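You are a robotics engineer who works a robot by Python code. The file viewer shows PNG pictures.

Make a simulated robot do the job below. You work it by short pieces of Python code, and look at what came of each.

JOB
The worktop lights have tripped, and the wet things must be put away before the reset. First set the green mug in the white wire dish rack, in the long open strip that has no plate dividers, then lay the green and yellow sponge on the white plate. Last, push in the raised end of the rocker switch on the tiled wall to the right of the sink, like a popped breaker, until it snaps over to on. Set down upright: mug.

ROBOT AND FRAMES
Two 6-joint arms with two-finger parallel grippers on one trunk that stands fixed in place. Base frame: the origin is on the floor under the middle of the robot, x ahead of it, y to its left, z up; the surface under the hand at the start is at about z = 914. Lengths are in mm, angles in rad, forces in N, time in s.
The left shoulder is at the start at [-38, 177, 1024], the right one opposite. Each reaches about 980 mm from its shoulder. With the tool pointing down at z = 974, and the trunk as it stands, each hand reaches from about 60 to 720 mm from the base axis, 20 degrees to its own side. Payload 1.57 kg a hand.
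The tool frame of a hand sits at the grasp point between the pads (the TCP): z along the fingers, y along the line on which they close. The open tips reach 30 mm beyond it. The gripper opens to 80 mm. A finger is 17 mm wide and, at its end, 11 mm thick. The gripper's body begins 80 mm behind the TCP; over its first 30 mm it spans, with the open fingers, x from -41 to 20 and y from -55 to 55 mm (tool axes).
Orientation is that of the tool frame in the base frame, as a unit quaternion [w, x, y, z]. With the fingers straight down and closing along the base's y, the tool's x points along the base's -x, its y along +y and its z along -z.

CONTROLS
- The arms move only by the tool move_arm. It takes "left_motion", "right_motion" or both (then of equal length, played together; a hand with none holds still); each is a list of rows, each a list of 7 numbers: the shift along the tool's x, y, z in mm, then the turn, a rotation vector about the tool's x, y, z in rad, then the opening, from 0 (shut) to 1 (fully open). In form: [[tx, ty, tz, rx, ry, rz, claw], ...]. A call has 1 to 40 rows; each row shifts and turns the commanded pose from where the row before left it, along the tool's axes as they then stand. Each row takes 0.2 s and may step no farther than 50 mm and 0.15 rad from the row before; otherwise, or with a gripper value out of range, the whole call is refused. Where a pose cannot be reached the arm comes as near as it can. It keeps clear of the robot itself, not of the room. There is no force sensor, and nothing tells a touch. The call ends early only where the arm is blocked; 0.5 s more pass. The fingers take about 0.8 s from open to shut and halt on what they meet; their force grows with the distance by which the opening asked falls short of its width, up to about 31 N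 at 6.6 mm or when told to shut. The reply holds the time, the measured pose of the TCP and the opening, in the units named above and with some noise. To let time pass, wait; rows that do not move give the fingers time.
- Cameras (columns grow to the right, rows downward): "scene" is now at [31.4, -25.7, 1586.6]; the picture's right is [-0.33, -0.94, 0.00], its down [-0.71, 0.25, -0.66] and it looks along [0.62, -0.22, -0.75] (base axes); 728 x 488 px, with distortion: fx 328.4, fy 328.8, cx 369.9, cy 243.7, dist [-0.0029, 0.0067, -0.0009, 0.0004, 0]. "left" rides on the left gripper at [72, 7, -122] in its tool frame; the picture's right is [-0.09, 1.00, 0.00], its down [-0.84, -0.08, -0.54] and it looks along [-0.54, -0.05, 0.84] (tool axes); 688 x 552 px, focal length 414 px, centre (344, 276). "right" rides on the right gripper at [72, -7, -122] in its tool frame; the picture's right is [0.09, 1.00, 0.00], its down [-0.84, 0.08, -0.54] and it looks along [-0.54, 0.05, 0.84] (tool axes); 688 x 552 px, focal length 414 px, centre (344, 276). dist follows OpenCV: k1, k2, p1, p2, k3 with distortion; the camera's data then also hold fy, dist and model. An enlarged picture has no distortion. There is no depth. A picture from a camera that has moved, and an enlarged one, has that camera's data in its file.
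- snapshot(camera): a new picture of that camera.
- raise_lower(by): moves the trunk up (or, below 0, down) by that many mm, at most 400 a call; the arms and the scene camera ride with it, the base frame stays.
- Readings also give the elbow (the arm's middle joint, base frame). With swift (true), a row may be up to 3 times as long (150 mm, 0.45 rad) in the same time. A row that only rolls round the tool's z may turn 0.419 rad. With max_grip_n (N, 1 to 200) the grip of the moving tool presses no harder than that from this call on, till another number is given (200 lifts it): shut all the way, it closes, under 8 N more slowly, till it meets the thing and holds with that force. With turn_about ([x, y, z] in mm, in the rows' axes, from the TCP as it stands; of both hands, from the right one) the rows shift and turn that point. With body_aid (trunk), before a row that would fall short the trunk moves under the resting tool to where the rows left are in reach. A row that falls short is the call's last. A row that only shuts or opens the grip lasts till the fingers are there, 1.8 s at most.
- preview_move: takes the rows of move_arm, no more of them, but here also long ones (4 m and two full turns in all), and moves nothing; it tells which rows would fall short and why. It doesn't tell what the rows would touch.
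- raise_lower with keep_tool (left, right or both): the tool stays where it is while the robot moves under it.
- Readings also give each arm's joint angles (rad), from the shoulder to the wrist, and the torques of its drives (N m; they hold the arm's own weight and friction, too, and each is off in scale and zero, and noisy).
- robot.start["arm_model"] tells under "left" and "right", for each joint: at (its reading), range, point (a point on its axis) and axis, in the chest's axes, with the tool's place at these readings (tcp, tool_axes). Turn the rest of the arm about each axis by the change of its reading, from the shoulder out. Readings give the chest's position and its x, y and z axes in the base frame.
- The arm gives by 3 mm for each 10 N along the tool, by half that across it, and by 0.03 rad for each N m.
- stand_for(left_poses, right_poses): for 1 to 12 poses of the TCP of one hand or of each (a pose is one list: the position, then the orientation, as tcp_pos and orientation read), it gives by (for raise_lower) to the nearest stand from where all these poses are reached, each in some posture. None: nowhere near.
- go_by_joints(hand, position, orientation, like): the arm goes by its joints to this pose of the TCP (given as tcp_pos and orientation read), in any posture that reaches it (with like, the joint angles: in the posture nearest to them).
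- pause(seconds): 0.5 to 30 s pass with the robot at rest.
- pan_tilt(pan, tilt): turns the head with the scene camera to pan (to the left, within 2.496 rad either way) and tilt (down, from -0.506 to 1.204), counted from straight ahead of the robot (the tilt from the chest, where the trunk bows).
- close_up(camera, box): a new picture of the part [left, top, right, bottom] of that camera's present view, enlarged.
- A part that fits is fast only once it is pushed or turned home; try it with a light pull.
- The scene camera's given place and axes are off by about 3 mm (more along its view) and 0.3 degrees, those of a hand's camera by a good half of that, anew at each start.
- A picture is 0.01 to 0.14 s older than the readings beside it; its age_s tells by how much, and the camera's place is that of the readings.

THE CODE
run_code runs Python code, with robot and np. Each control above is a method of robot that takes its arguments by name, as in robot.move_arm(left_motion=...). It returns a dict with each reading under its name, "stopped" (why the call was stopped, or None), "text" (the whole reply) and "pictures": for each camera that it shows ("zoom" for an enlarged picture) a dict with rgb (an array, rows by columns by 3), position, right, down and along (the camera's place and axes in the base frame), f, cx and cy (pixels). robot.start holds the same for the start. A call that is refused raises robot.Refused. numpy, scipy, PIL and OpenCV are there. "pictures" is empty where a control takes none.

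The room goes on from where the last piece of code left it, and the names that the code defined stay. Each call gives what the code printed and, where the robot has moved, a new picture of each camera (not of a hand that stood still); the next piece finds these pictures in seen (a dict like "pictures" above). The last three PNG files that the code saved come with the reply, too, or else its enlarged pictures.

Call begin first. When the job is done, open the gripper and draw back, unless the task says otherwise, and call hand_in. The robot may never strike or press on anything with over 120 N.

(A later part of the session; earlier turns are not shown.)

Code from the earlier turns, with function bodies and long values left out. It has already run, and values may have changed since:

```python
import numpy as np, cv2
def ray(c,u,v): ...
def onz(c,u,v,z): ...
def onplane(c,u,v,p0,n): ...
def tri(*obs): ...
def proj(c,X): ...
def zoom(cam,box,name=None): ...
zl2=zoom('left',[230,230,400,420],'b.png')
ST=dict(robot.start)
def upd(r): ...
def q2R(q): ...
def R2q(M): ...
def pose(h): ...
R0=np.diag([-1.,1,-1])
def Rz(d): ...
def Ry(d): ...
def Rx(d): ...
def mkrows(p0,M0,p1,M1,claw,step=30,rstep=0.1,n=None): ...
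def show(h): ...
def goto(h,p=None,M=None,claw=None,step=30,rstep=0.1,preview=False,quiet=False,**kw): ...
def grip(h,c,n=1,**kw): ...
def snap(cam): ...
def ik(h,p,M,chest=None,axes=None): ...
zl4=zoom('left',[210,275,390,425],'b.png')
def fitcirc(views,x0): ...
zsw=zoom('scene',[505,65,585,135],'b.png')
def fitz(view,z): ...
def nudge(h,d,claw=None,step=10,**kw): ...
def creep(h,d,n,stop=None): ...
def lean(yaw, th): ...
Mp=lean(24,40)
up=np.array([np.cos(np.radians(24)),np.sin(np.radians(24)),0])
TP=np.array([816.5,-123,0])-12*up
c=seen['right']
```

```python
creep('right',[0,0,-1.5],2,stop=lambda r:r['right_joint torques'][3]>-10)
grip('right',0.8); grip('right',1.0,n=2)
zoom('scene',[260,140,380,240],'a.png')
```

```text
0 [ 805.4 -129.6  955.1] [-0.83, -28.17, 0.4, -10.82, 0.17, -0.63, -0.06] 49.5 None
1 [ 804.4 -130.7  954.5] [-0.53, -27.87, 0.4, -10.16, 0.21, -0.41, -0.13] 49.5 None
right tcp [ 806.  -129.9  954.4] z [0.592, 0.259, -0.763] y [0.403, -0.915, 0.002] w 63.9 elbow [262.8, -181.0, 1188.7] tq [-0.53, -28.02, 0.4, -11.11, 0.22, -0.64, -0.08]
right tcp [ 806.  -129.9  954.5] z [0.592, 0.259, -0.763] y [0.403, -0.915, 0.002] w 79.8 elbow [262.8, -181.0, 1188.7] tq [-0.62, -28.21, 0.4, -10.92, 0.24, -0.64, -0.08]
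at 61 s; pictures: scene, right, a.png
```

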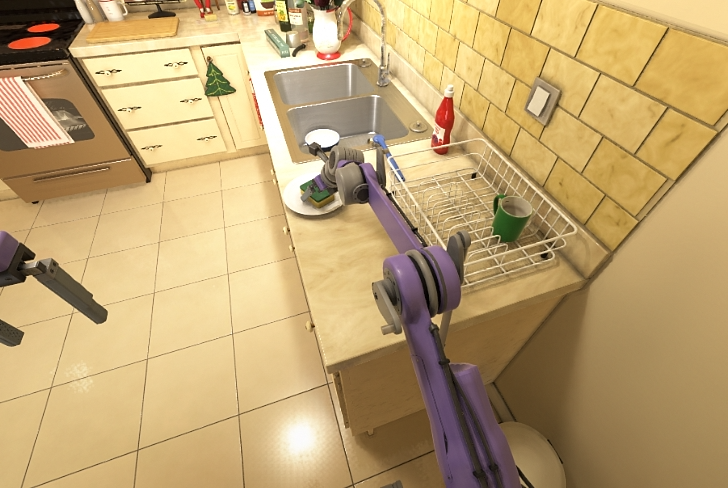

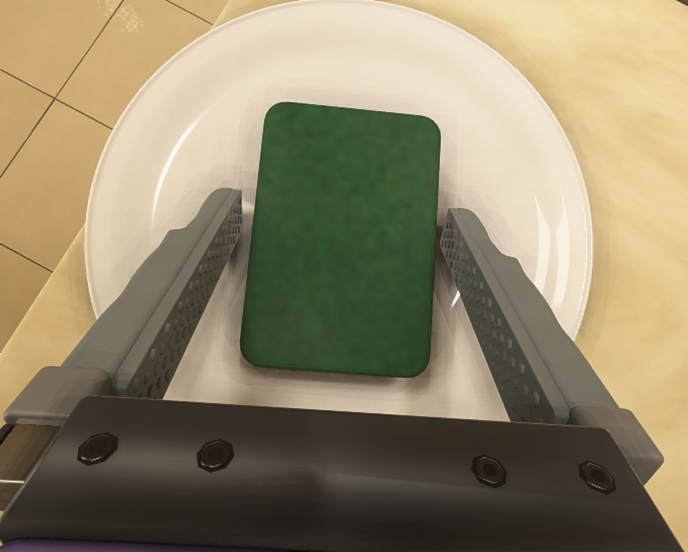

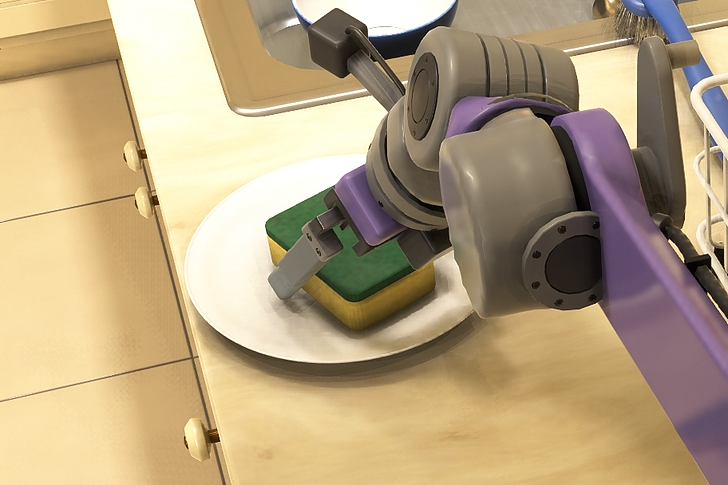

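```python
p,M=pose('right')
goto('right',p-25*up+[0,0,50],Mp,step=12)
goto('right',[660,-190,1120],Mp,step=25)
for yw in (-680,-690):
    print(yw,[onplane(zsw,*q,[0,yw,0],[0,1,0]) for q in [(313,147),(396,200),(317,356),(240,300),(274,213),(387,290),(305,82),(470,182),(370,416),(219,310)]])
```

```text
right tcp [ 782.  -139.9 1004. ] z [0.583, 0.261, -0.77] y [0.409, -0.912, 0.0] w 79.8 elbow [239.7, -187.1, 1226.1] tq [-0.23, -26.82, 0.39, -11.03, 0.32, -0.71, -0.06]
right tcp [ 658.1 -190.7 1119.8] z [0.585, 0.26, -0.769] y [0.409, -0.913, 0.002] w 79.8 elbow [119.6, -195.8, 1327.1] tq [-0.56, -19.83, 0.34, -11.24, 0.29, -0.51, -0.05]
-680 [array([ 666.3, -680. , 1235.1]), array([ 622.8, -680. , 1235.1]), array([ 629.1, -680. , 1176.2]), array([ 673.4, -680. , 1176.2]), array([ 672.6, -680. , 1209.1]), array([ 611.4, -680. , 1209. ]), array([ 680.4, -680. , 1251.6]), array([ 597.1, -680. , 1252. ]), array([ 596.5, -680. , 1170.1]), array([ 681.5, -680. , 1168.5])]
-690 [array([ 676. , -690. , 1229.7]), array([ 631.8, -690. , 1229.8]), array([ 638.2, -690. , 1170. ]), array([ 683.2, -690. , 1170. ]), array([ 682.4, -690. , 1203.3]), array([ 620.2, -690. , 1203.3]), array([ 690.4, -690. , 1246.5]), array([ 605.7, -690. , 1246.9]), array([ 605.1, -690. , 1163.7]), array([ 691.5, -690. , 1162.1])]
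at 64 s; pictures: scene, right
```

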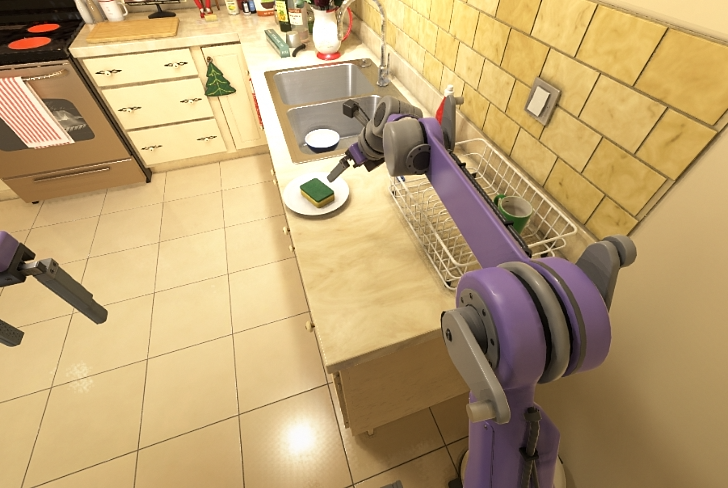

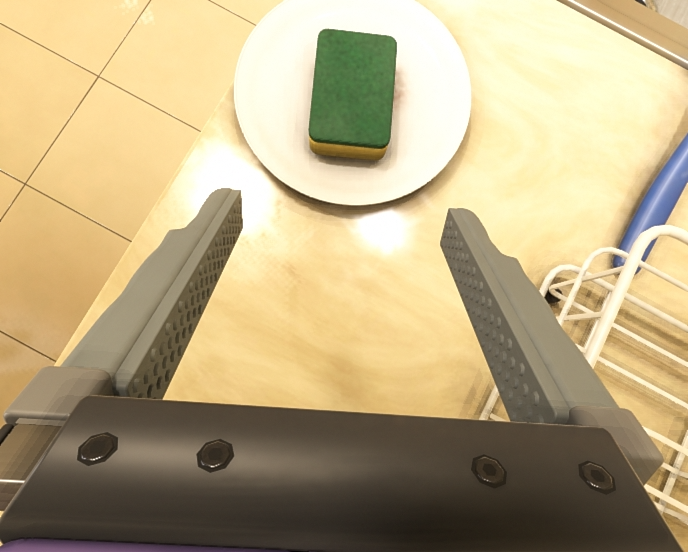

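```python
def wallM(a):
    t=np.radians(a); z=np.array([np.sin(t),-np.cos(t),0]); x=np.array([-np.cos(t),-np.sin(t),0])
    return np.column_stack([x,np.cross(z,x),z])
for a in (5,10,15,20):
    M=wallM(a)
    for d in (0,30,80): print(a,d,ik('right',np.array([648,-678+d,1186])-30*M[:,2],M))
goto('right',[470,-250,1200],Rz(-45)@R0,preview=True)
goto('right',[470,-250,1200],Rz(-45)@R0,claw=0.0,max_grip_n=200)
Mw=wallM(15)
goto('right',[570,-520,1205],Mw,preview=True)
```

```text
5 0 {'q1': np.float64(0.374), 'q2': np.float64(0.932), 'q4': np.float64(1.479), 'dl': np.float64(0.547), 'q5': np.float64(-1.581), 'q6': np.float64(1.11), 'D': 636}
5 30 {'q1': np.float64(0.333), 'q2': np.float64(0.878), 'q4': np.float64(1.525), 'dl': np.float64(0.647), 'q5': np.float64(-1.581), 'q6': np.float64(1.151), 'D': 626}
5 80 {'q1': np.float64(0.262), 'q2': np.float64(0.813), 'q4': np.float64(1.578), 'dl': np.float64(0.766), 'q5': np.float64(-1.581), 'q6': np.float64(1.222), 'D': 612}
10 0 {'q1': np.float64(0.39), 'q2': np.float64(0.839), 'q4': np.float64(1.565), 'dl': np.float64(0.726), 'q5': np.float64(-1.593), 'q6': np.float64(1.007), 'D': 617}
10 30 {'q1': np.float64(0.348), 'q2': np.float64(0.794), 'q4': np.float64(1.601), 'dl': np.float64(0.807), 'q5': np.float64(-1.593), 'q6': np.float64(1.049), 'D': 607}
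10 80 {'q1': np.float64(0.275), 'q2': np.float64(0.735), 'q4': np.float64(1.645), 'dl': np.float64(0.91), 'q5': np.float64(-1.592), 'q6': np.float64(1.122), 'D': 593}
15 0 {'q1': np.float64(0.409), 'q2': np.float64(0.767), 'q4': np.float64(1.628), 'dl': np.float64(0.861), 'q5': np.float64(-1.607), 'q6': np.float64(0.902), 'D': 600}
15 30 {'q1': np.float64(0.366), 'q2': np.float64(0.725), 'q4': np.float64(1.659), 'dl': np.float64(0.934), 'q5': np.float64(-1.606), 'q6': np.float64(0.945), 'D': 589}
15 80 {'q1': np.float64(0.292), 'q2': np.float64(0.669), 'q4': np.float64(1.699), 'dl': np.float64(1.03), 'q5': np.float64(-1.604), 'q6': np.float64(1.019), 'D': 575}
20 0 {'q1': np.float64(0.431), 'q2': np.float64(0.708), 'q4': np.float64(1.678), 'dl': np.float64(0.97), 'q5': np.float64(-1.623), 'q6': np.float64(0.793), 'D': 584}
20 30 {'q1': np.float64(0.388), 'q2': np.float64(0.667), 'q4': np.float64(1.707), 'dl': np.float64(1.039), 'q5': np.float64(-1.621), 'q6': np.float64(0.837), 'D': 573}
20 80 {'q1': np.float64(0.312), 'q2': np.float64(0.612), 'q4': np.float64(1.743), 'dl': np.float64(1.131), 'q5': np.float64(-1.618), 'q6': np.float64(0.913), 'D': 557}
every row is in reach
right tcp [ 471.4 -250.2 1200.1] z [0.004, 0.009, -1.0] y [0.707, 0.707, 0.009] w 0.0 elbow [70.7, -188.5, 1350.9] tq [-0.69, -16.61, 0.34, -9.97, -0.06, 0.03, -0.07]
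every row is in reach
at 69 s; pictures: scene, right
```

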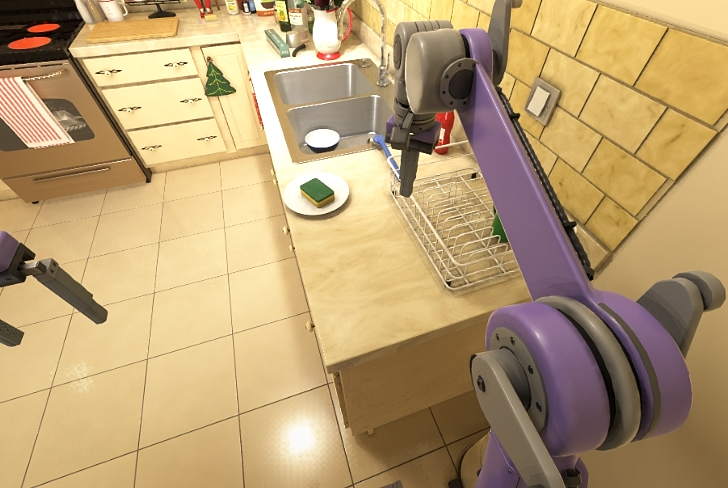

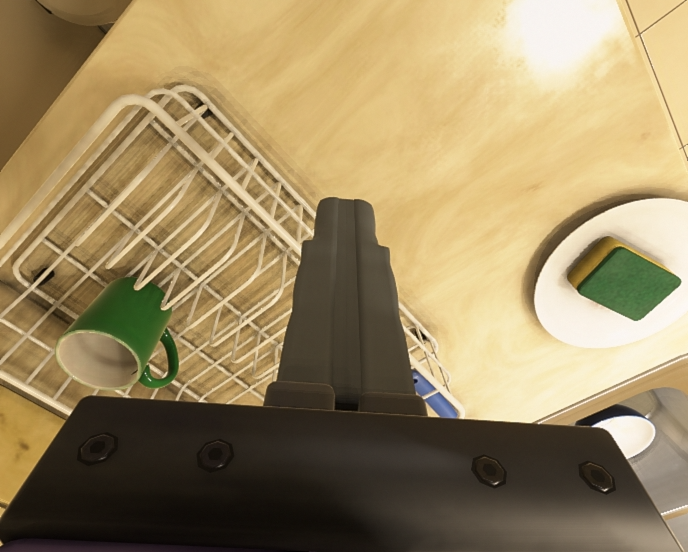

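```python
goto('right',[570,-500,1215],Mw,step=25)
goto('right',[635,-560,1205],Mw,step=20)
W1=seen['right'] if False else snap('right')
uv=proj(W1,[648,-680,1205])[0]; print(uv)
zw1=zoom('right',[uv[0]-100,uv[1]-80,uv[0]+100,uv[1]+80],'a.png')
```

```text
right tcp [ 569.6 -499.8 1216.2] z [0.252, -0.968, -0.002] y [-0.003, 0.001, -1.0] w 0.0 elbow [122.4, -202.1, 1327.9] tq [-0.26, -20.54, 0.47, -10.22, -0.88, -0.04, -0.06]
right tcp [ 634.6 -559.7 1205.1] z [0.261, -0.965, 0.005] y [-0.005, -0.006, -1.0] w 0.0 elbow [182.5, -229.0, 1280.0] tq [-0.05, -24.44, 0.35, -10.6, -0.92, -0.04, -0.08]
[351.  127.6]
at 74 s; pictures: scene, right, a.png
```

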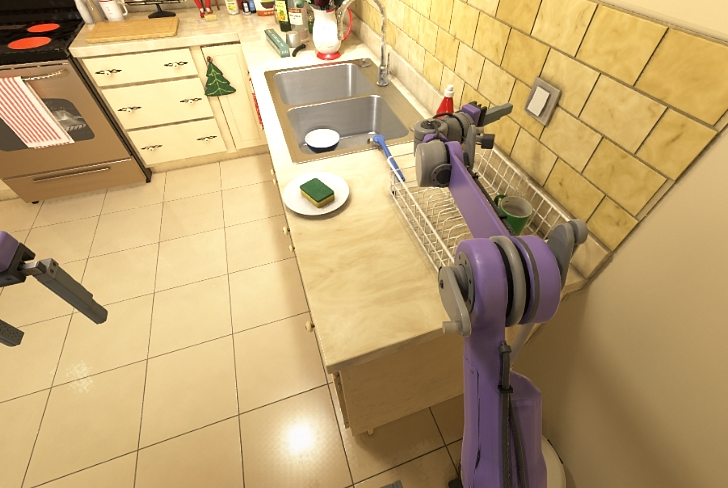

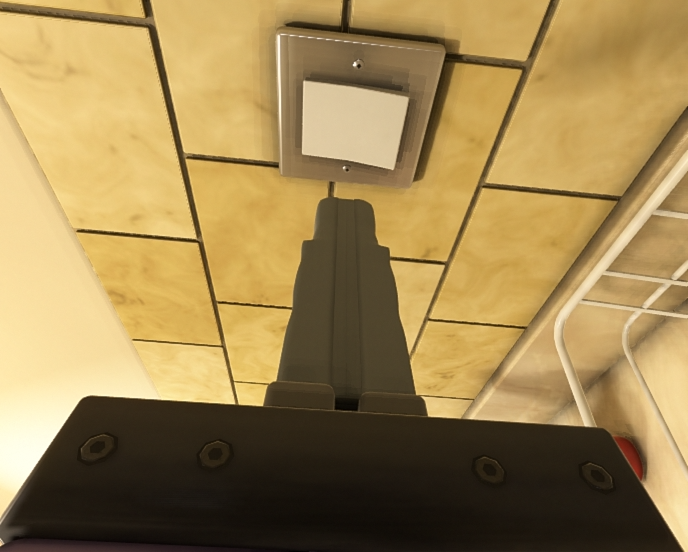

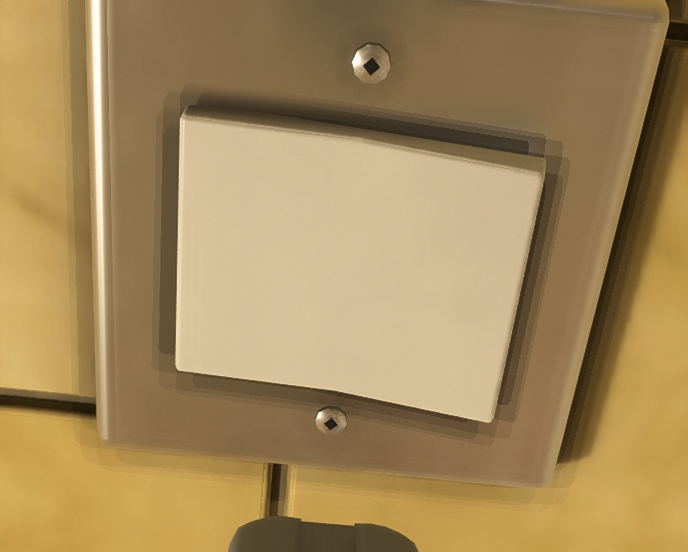

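```python
for n,a,b in [('top-near',(181,116),(396,200)),('top-far',(176,369),(313,147)),('bot-near',(543,174),(317,356)),('bot-far',(493,422),(240,300)),('screw near',(371,65),(387,290)),('screw far',(331,423),(274,213))]:
    print(n,tri((zw1,*a),(zsw,*b)))
goto('right',[600,-610,1265],Mw,step=15)
W2=snap('right'); uv=proj(W2,[648,-680,1205])[0]; print(uv)
zw2=zoom('right',[uv[0]-100,uv[1]-80,uv[0]+100,uv[1]+80],'a.png')
```

```text
top-near (array([ 626.8, -684.6, 1232.6]), [0.1, 0.1])
top-far (array([ 670.8, -684.7, 1232.6]), [0.0, 0.0])
bot-near (array([ 627.4, -678.6, 1176.9]), [0.5, 0.5])
bot-far (array([ 672.6, -679.8, 1176.2]), [0.5, 0.5])
screw near (array([ 617.7, -687.5, 1204.5]), [0.4, 0.4])
screw far (array([ 681.3, -688.8, 1204. ]), [0.1, 0.1])
right tcp [ 600.  -609.2 1263.6] z [0.261, -0.965, 0.004] y [0.006, -0.002, -1.0] w 0.0 elbow [159.5, -242.9, 1298.6] tq [0.48, -23.32, 0.32, -10.96, -0.88, 0.03, -0.06]
[445.3 239.6]
at 76 s; pictures: scene, right, a.png
```

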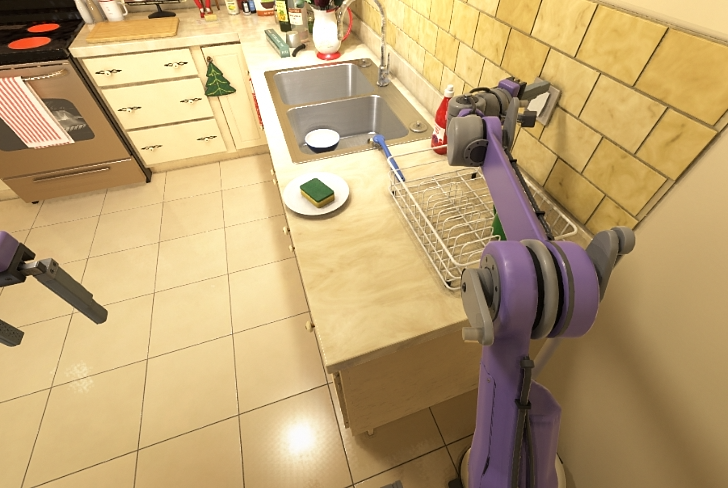

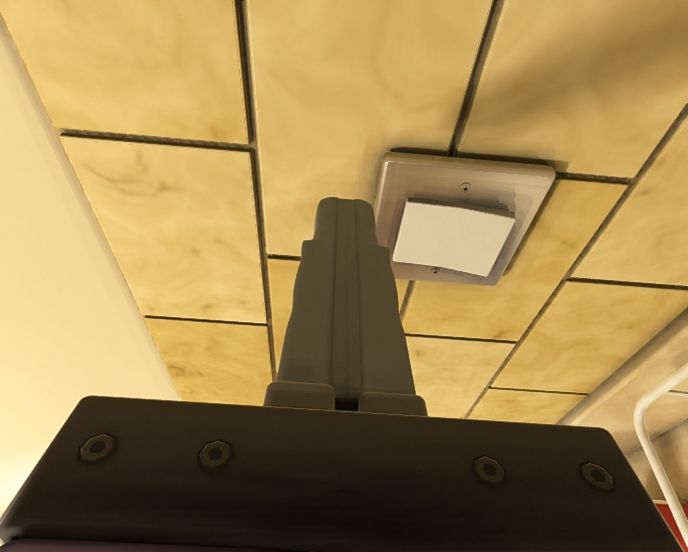

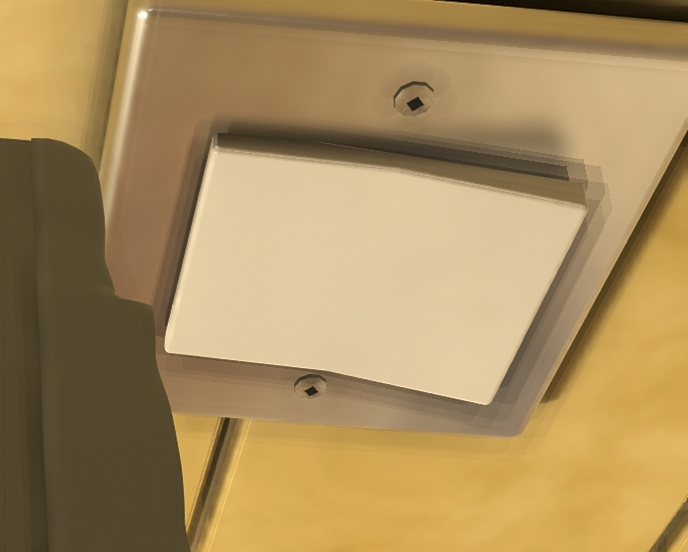

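```python
for n,a,b,c in [('top-near',(181,116),(396,200),(213,150)),('top-far',(176,369),(313,147),(166,351)),('bot-near',(543,174),(317,356),(586,209)),('bot-far',(493,422),(240,300),(488,404))]:
    print(n,tri((zw1,*a),(zsw,*b),(zw2,*c)))
goto('right',[650,-615,1186],Mw,step=15)
goto('right',[650,-639,1186],Mw,step=6)
def swpic(name=None):
    c=snap('right'); uv=proj(c,[649,-682,1204])[0]
    return zoom('right',[uv[0]-120,uv[1]-96,uv[0]+120,uv[1]+96],name)
zw3=swpic('a.png'); zoom('scene',[495,65,585,140],'b.png')
```

```text
top-near (array([ 626.8, -683.7, 1231.9]), [0.7, 1.1, 1.8])
top-far (array([ 670.4, -683.7, 1231.7]), [0.8, 1.2, 1.9])
bot-near (array([ 626. , -675.7, 1176.9]), [0.2, 1.7, 1.8])
bot-far (array([ 670.3, -676.5, 1176.4]), [0.3, 1.7, 1.8])
right tcp [ 650.7 -616.4 1187.5] z [0.258, -0.966, -0.0] y [-0.003, -0.0, -1.0] w 0.0 elbow [208.2, -256.9, 1249.4] tq [0.46, -26.41, 0.36, -10.66, -0.74, -0.02, -0.12]
right tcp [ 650.1 -637.7 1185.6] z [0.258, -0.966, -0.0] y [-0.003, -0.0, -1.0] w 0.0 elbow [213.0, -268.6, 1243.8] tq [0.08, -26.41, 0.44, -11.01, -0.81, -0.04, -0.09]
at 79 s; pictures: scene, right, a.png, b.png
```

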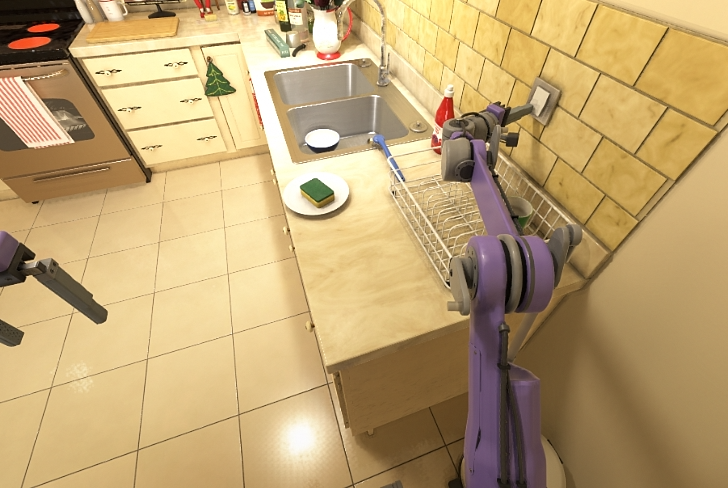

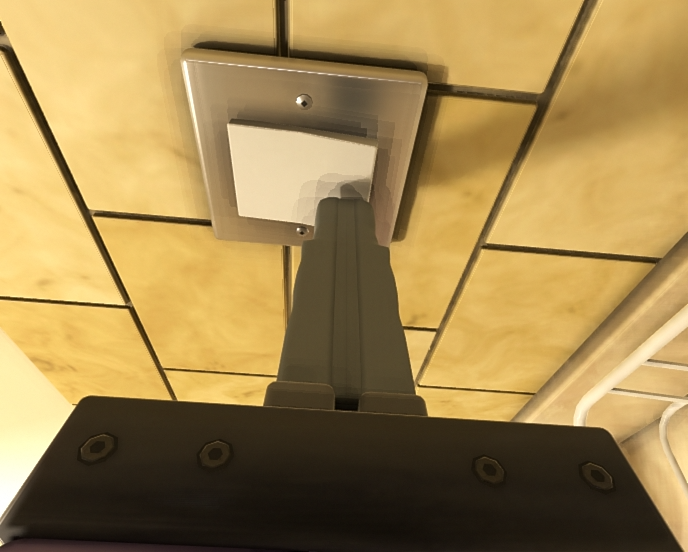

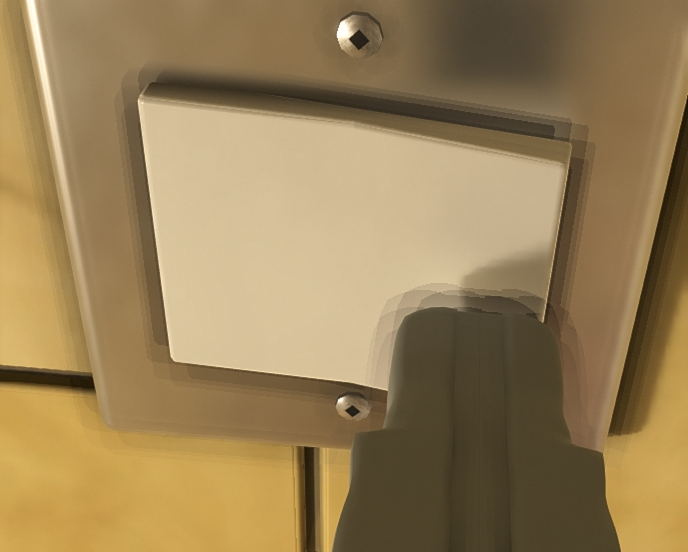

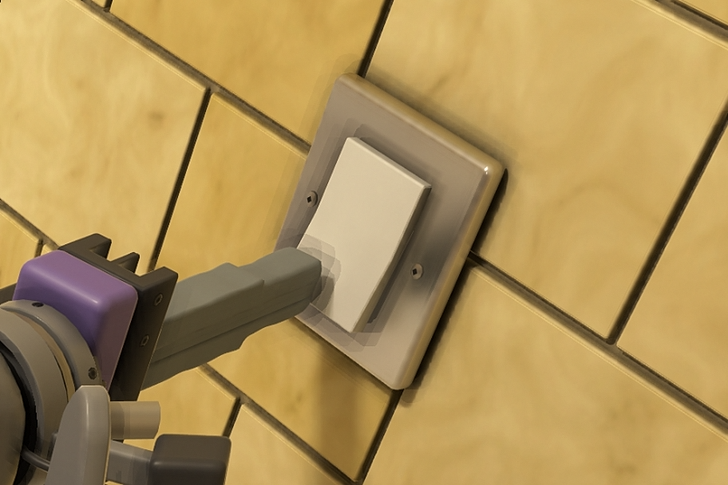

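```python
creep('right',[0,-2,0],9,stop=lambda r:abs(r['right_joint torques'][0])>10)
zw4=swpic('a.png'); zoom('scene',[495,65,585,140],'b.png')
```

```text
0 [ 649.4 -638.7 1185.9] [0.64, -26.02, 0.34, -11.12, -0.78, 0.01, -0.11] 0.0 None
1 [ 648.7 -641.1 1185.2] [0.61, -26.54, 0.37, -11.01, -0.79, -0.01, -0.1] 0.0 None
2 [ 649.4 -642.6 1185. ] [0.83, -26.0, 0.42, -11.46, -0.8, -0.01, -0.15] 0.0 None
3 [ 650.2 -646.1 1185.2] [0.62, -26.2, 0.36, -10.91, -0.84, 0.0, -0.09] 0.0 None
4 [ 650.2 -646.3 1185.3] [1.65, -26.41, 0.4, -10.83, -0.84, 0.14, -0.1] 0.0 None
5 [ 650.6 -646.2 1184.8] [3.31, -25.96, 0.35, -12.02, -1.05, 0.16, -0.13] 0.0 None
6 [ 650.6 -646.2 1184.9] [6.22, -26.4, 0.42, -11.73, -1.16, 0.27, -0.13] 0.0 None
7 [ 650.7 -646.3 1184.9] [6.64, -25.59, 0.34, -12.77, -1.42, 0.2, -0.18] 0.0 None
8 [ 650.7 -646.3 1184.9] [8.1, -25.43, 0.39, -13.15, -1.66, 0.14, -0.19] 0.0 None
at 83 s; pictures: scene, right, a.png, b.png
```

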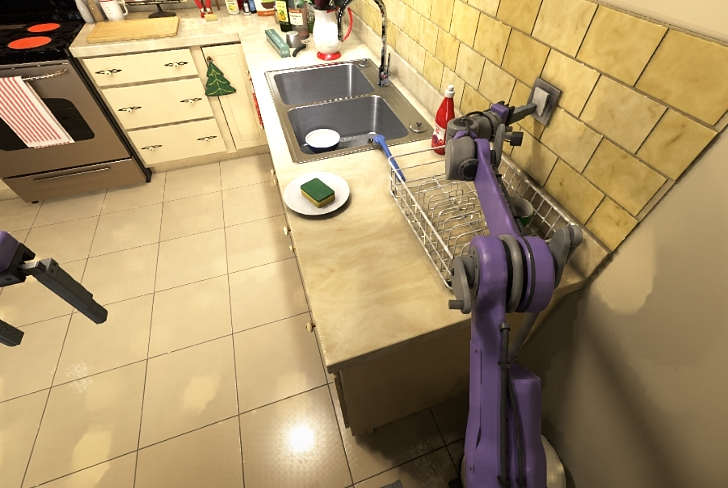

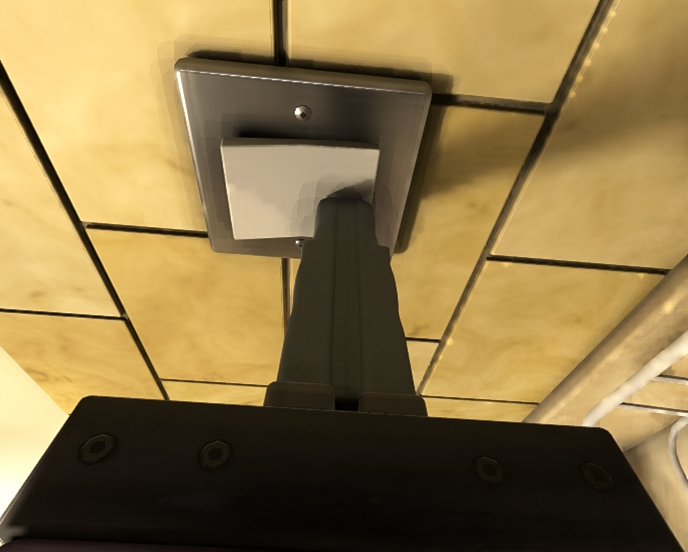

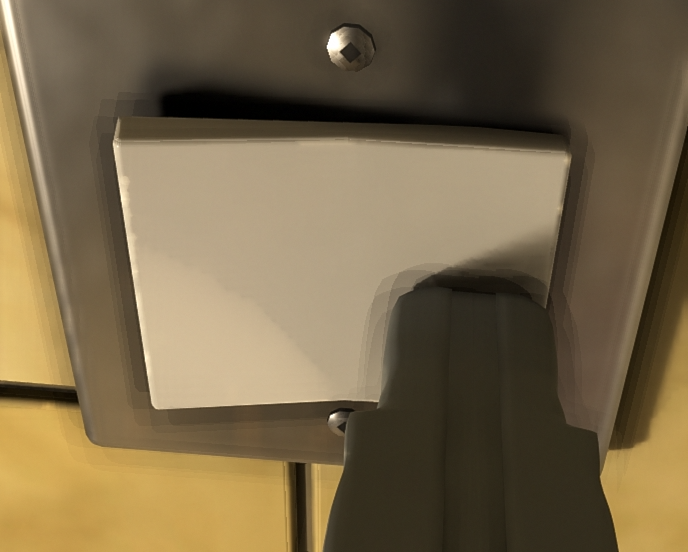

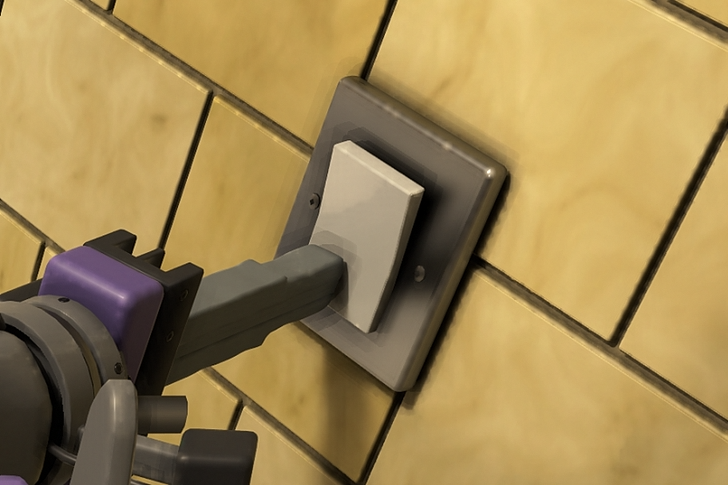

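```python
nudge('right',[0,30,0],step=8)
goto('right',[635,-560,1205],Mw,step=15)
upd(robot.pause(seconds=1.5))
zw5=swpic('a.png'); zsw2=zoom('scene',[505,65,585,135],'b.png')
```

```text
right tcp [ 649.3 -625.7 1185.6] z [0.259, -0.966, -0.0] y [-0.001, -0.0, -1.0] w 0.0 elbow [211.4, -262.5, 1244.4] tq [0.45, -25.43, 0.35, -11.21, -0.77, 0.13, -0.13]
right tcp [ 634.4 -559.1 1206. ] z [0.259, -0.966, -0.0] y [-0.001, -0.0, -1.0] w 0.0 elbow [181.9, -231.5, 1282.6] tq [0.28, -23.43, 0.39, -11.12, -0.86, 0.11, -0.11]
at 87 s; pictures: scene, right, a.png, b.png
```

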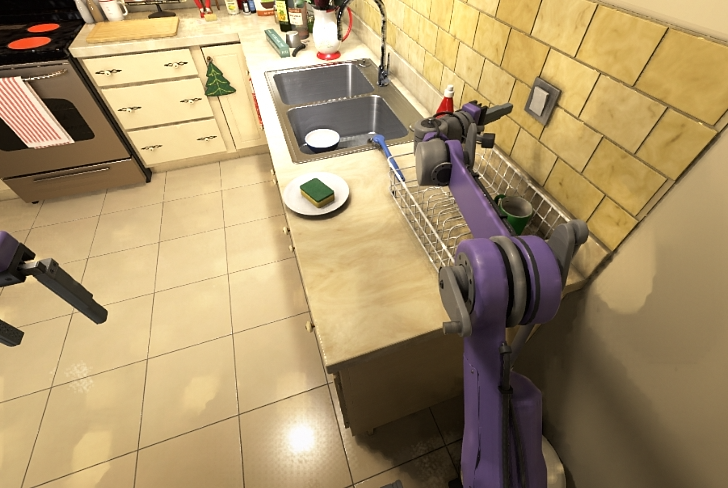

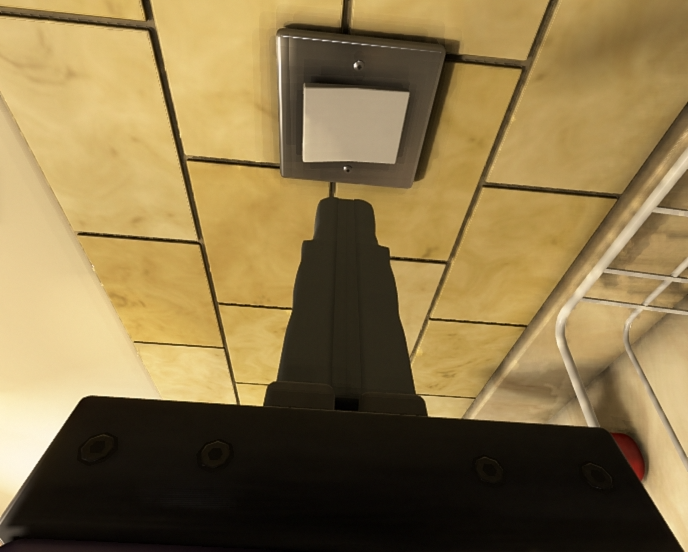

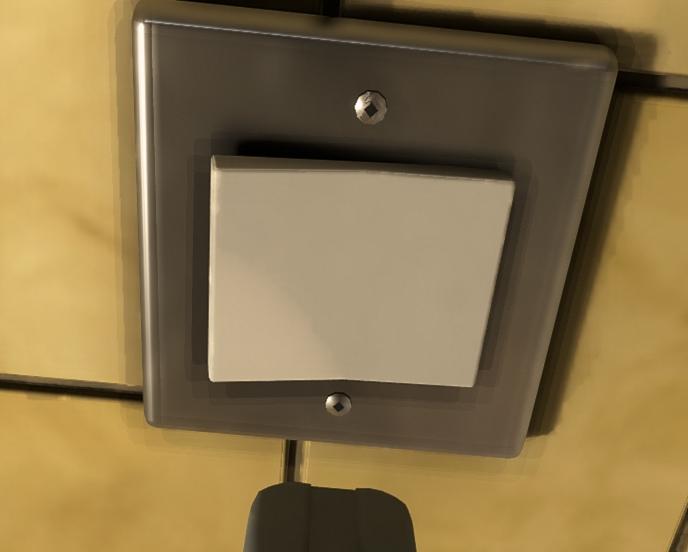

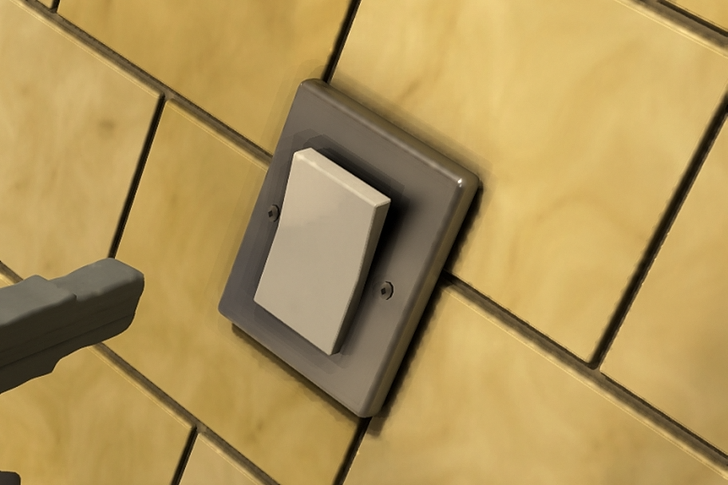

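```python
goto('right',[540,-470,1230],Mw,step=25)
goto('right',[362,-437,1290],R0,preview=True)
goto('right',[362,-437,1290],R0,claw=1.0,step=25)
zoom('scene',[270,130,600,310],'a.png')
zoom('right',[100,60,420,380],'b.png')
```

```text
right tcp [ 540.9 -470.1 1229.8] z [0.259, -0.966, -0.0] y [-0.001, -0.0, -1.0] w 0.0 elbow [85.5, -189.8, 1344.9] tq [-0.73, -18.45, 0.38, -9.99, -0.91, 0.13, -0.11]
every row is in reach
right tcp [ 362.6 -437.9 1288.1] z [0.012, 0.006, -1.0] y [0.002, 1.0, 0.006] w 80.1 elbow [57.1, -220.1, 1348.1] tq [-0.19, -14.77, 0.46, -9.39, -0.05, -0.06, -0.1]
at 92 s; pictures: scene, right, a.png, b.png
```

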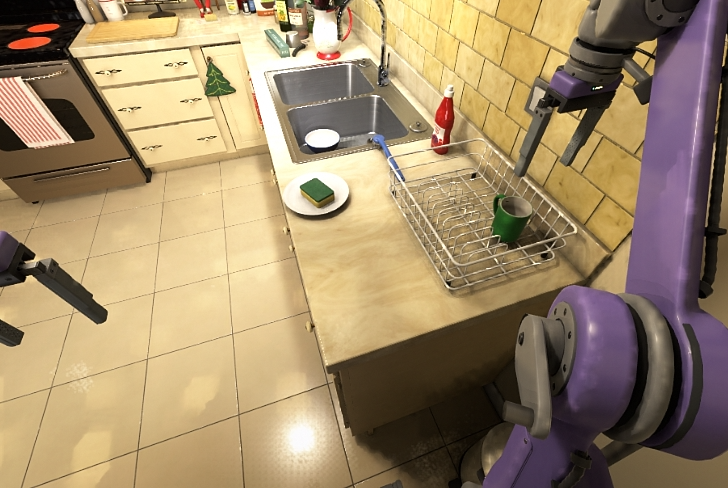

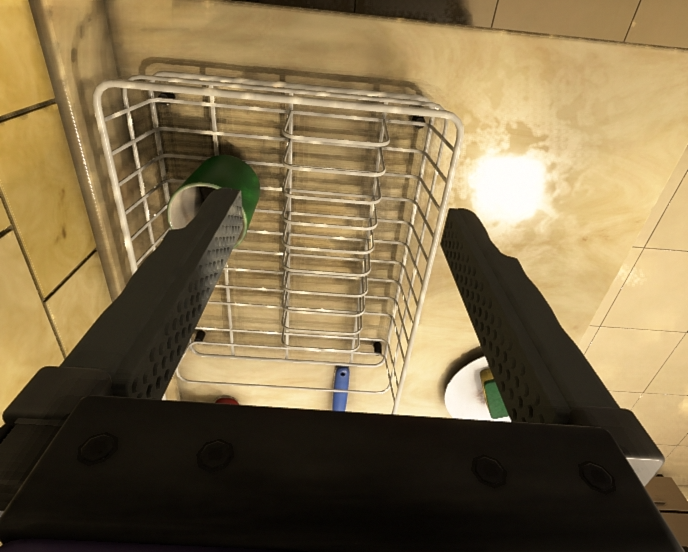

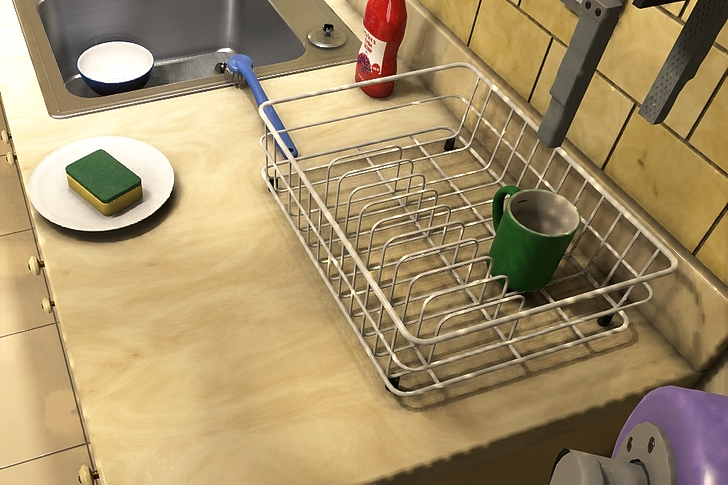

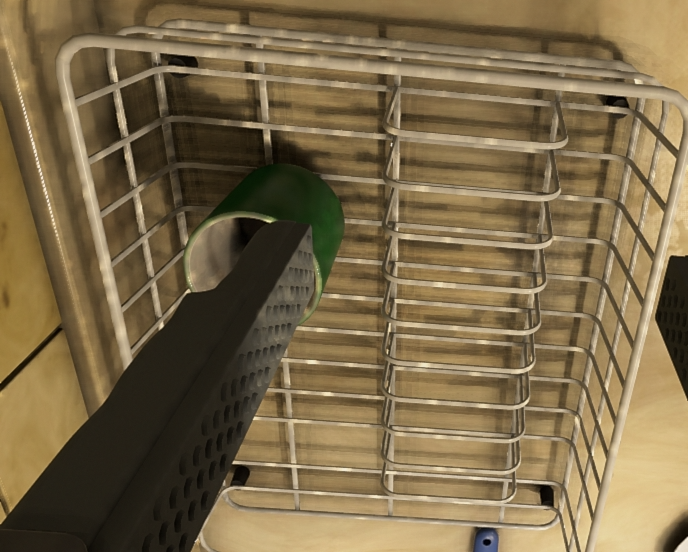

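Request:
hand_in()

```text
Handed in.
```

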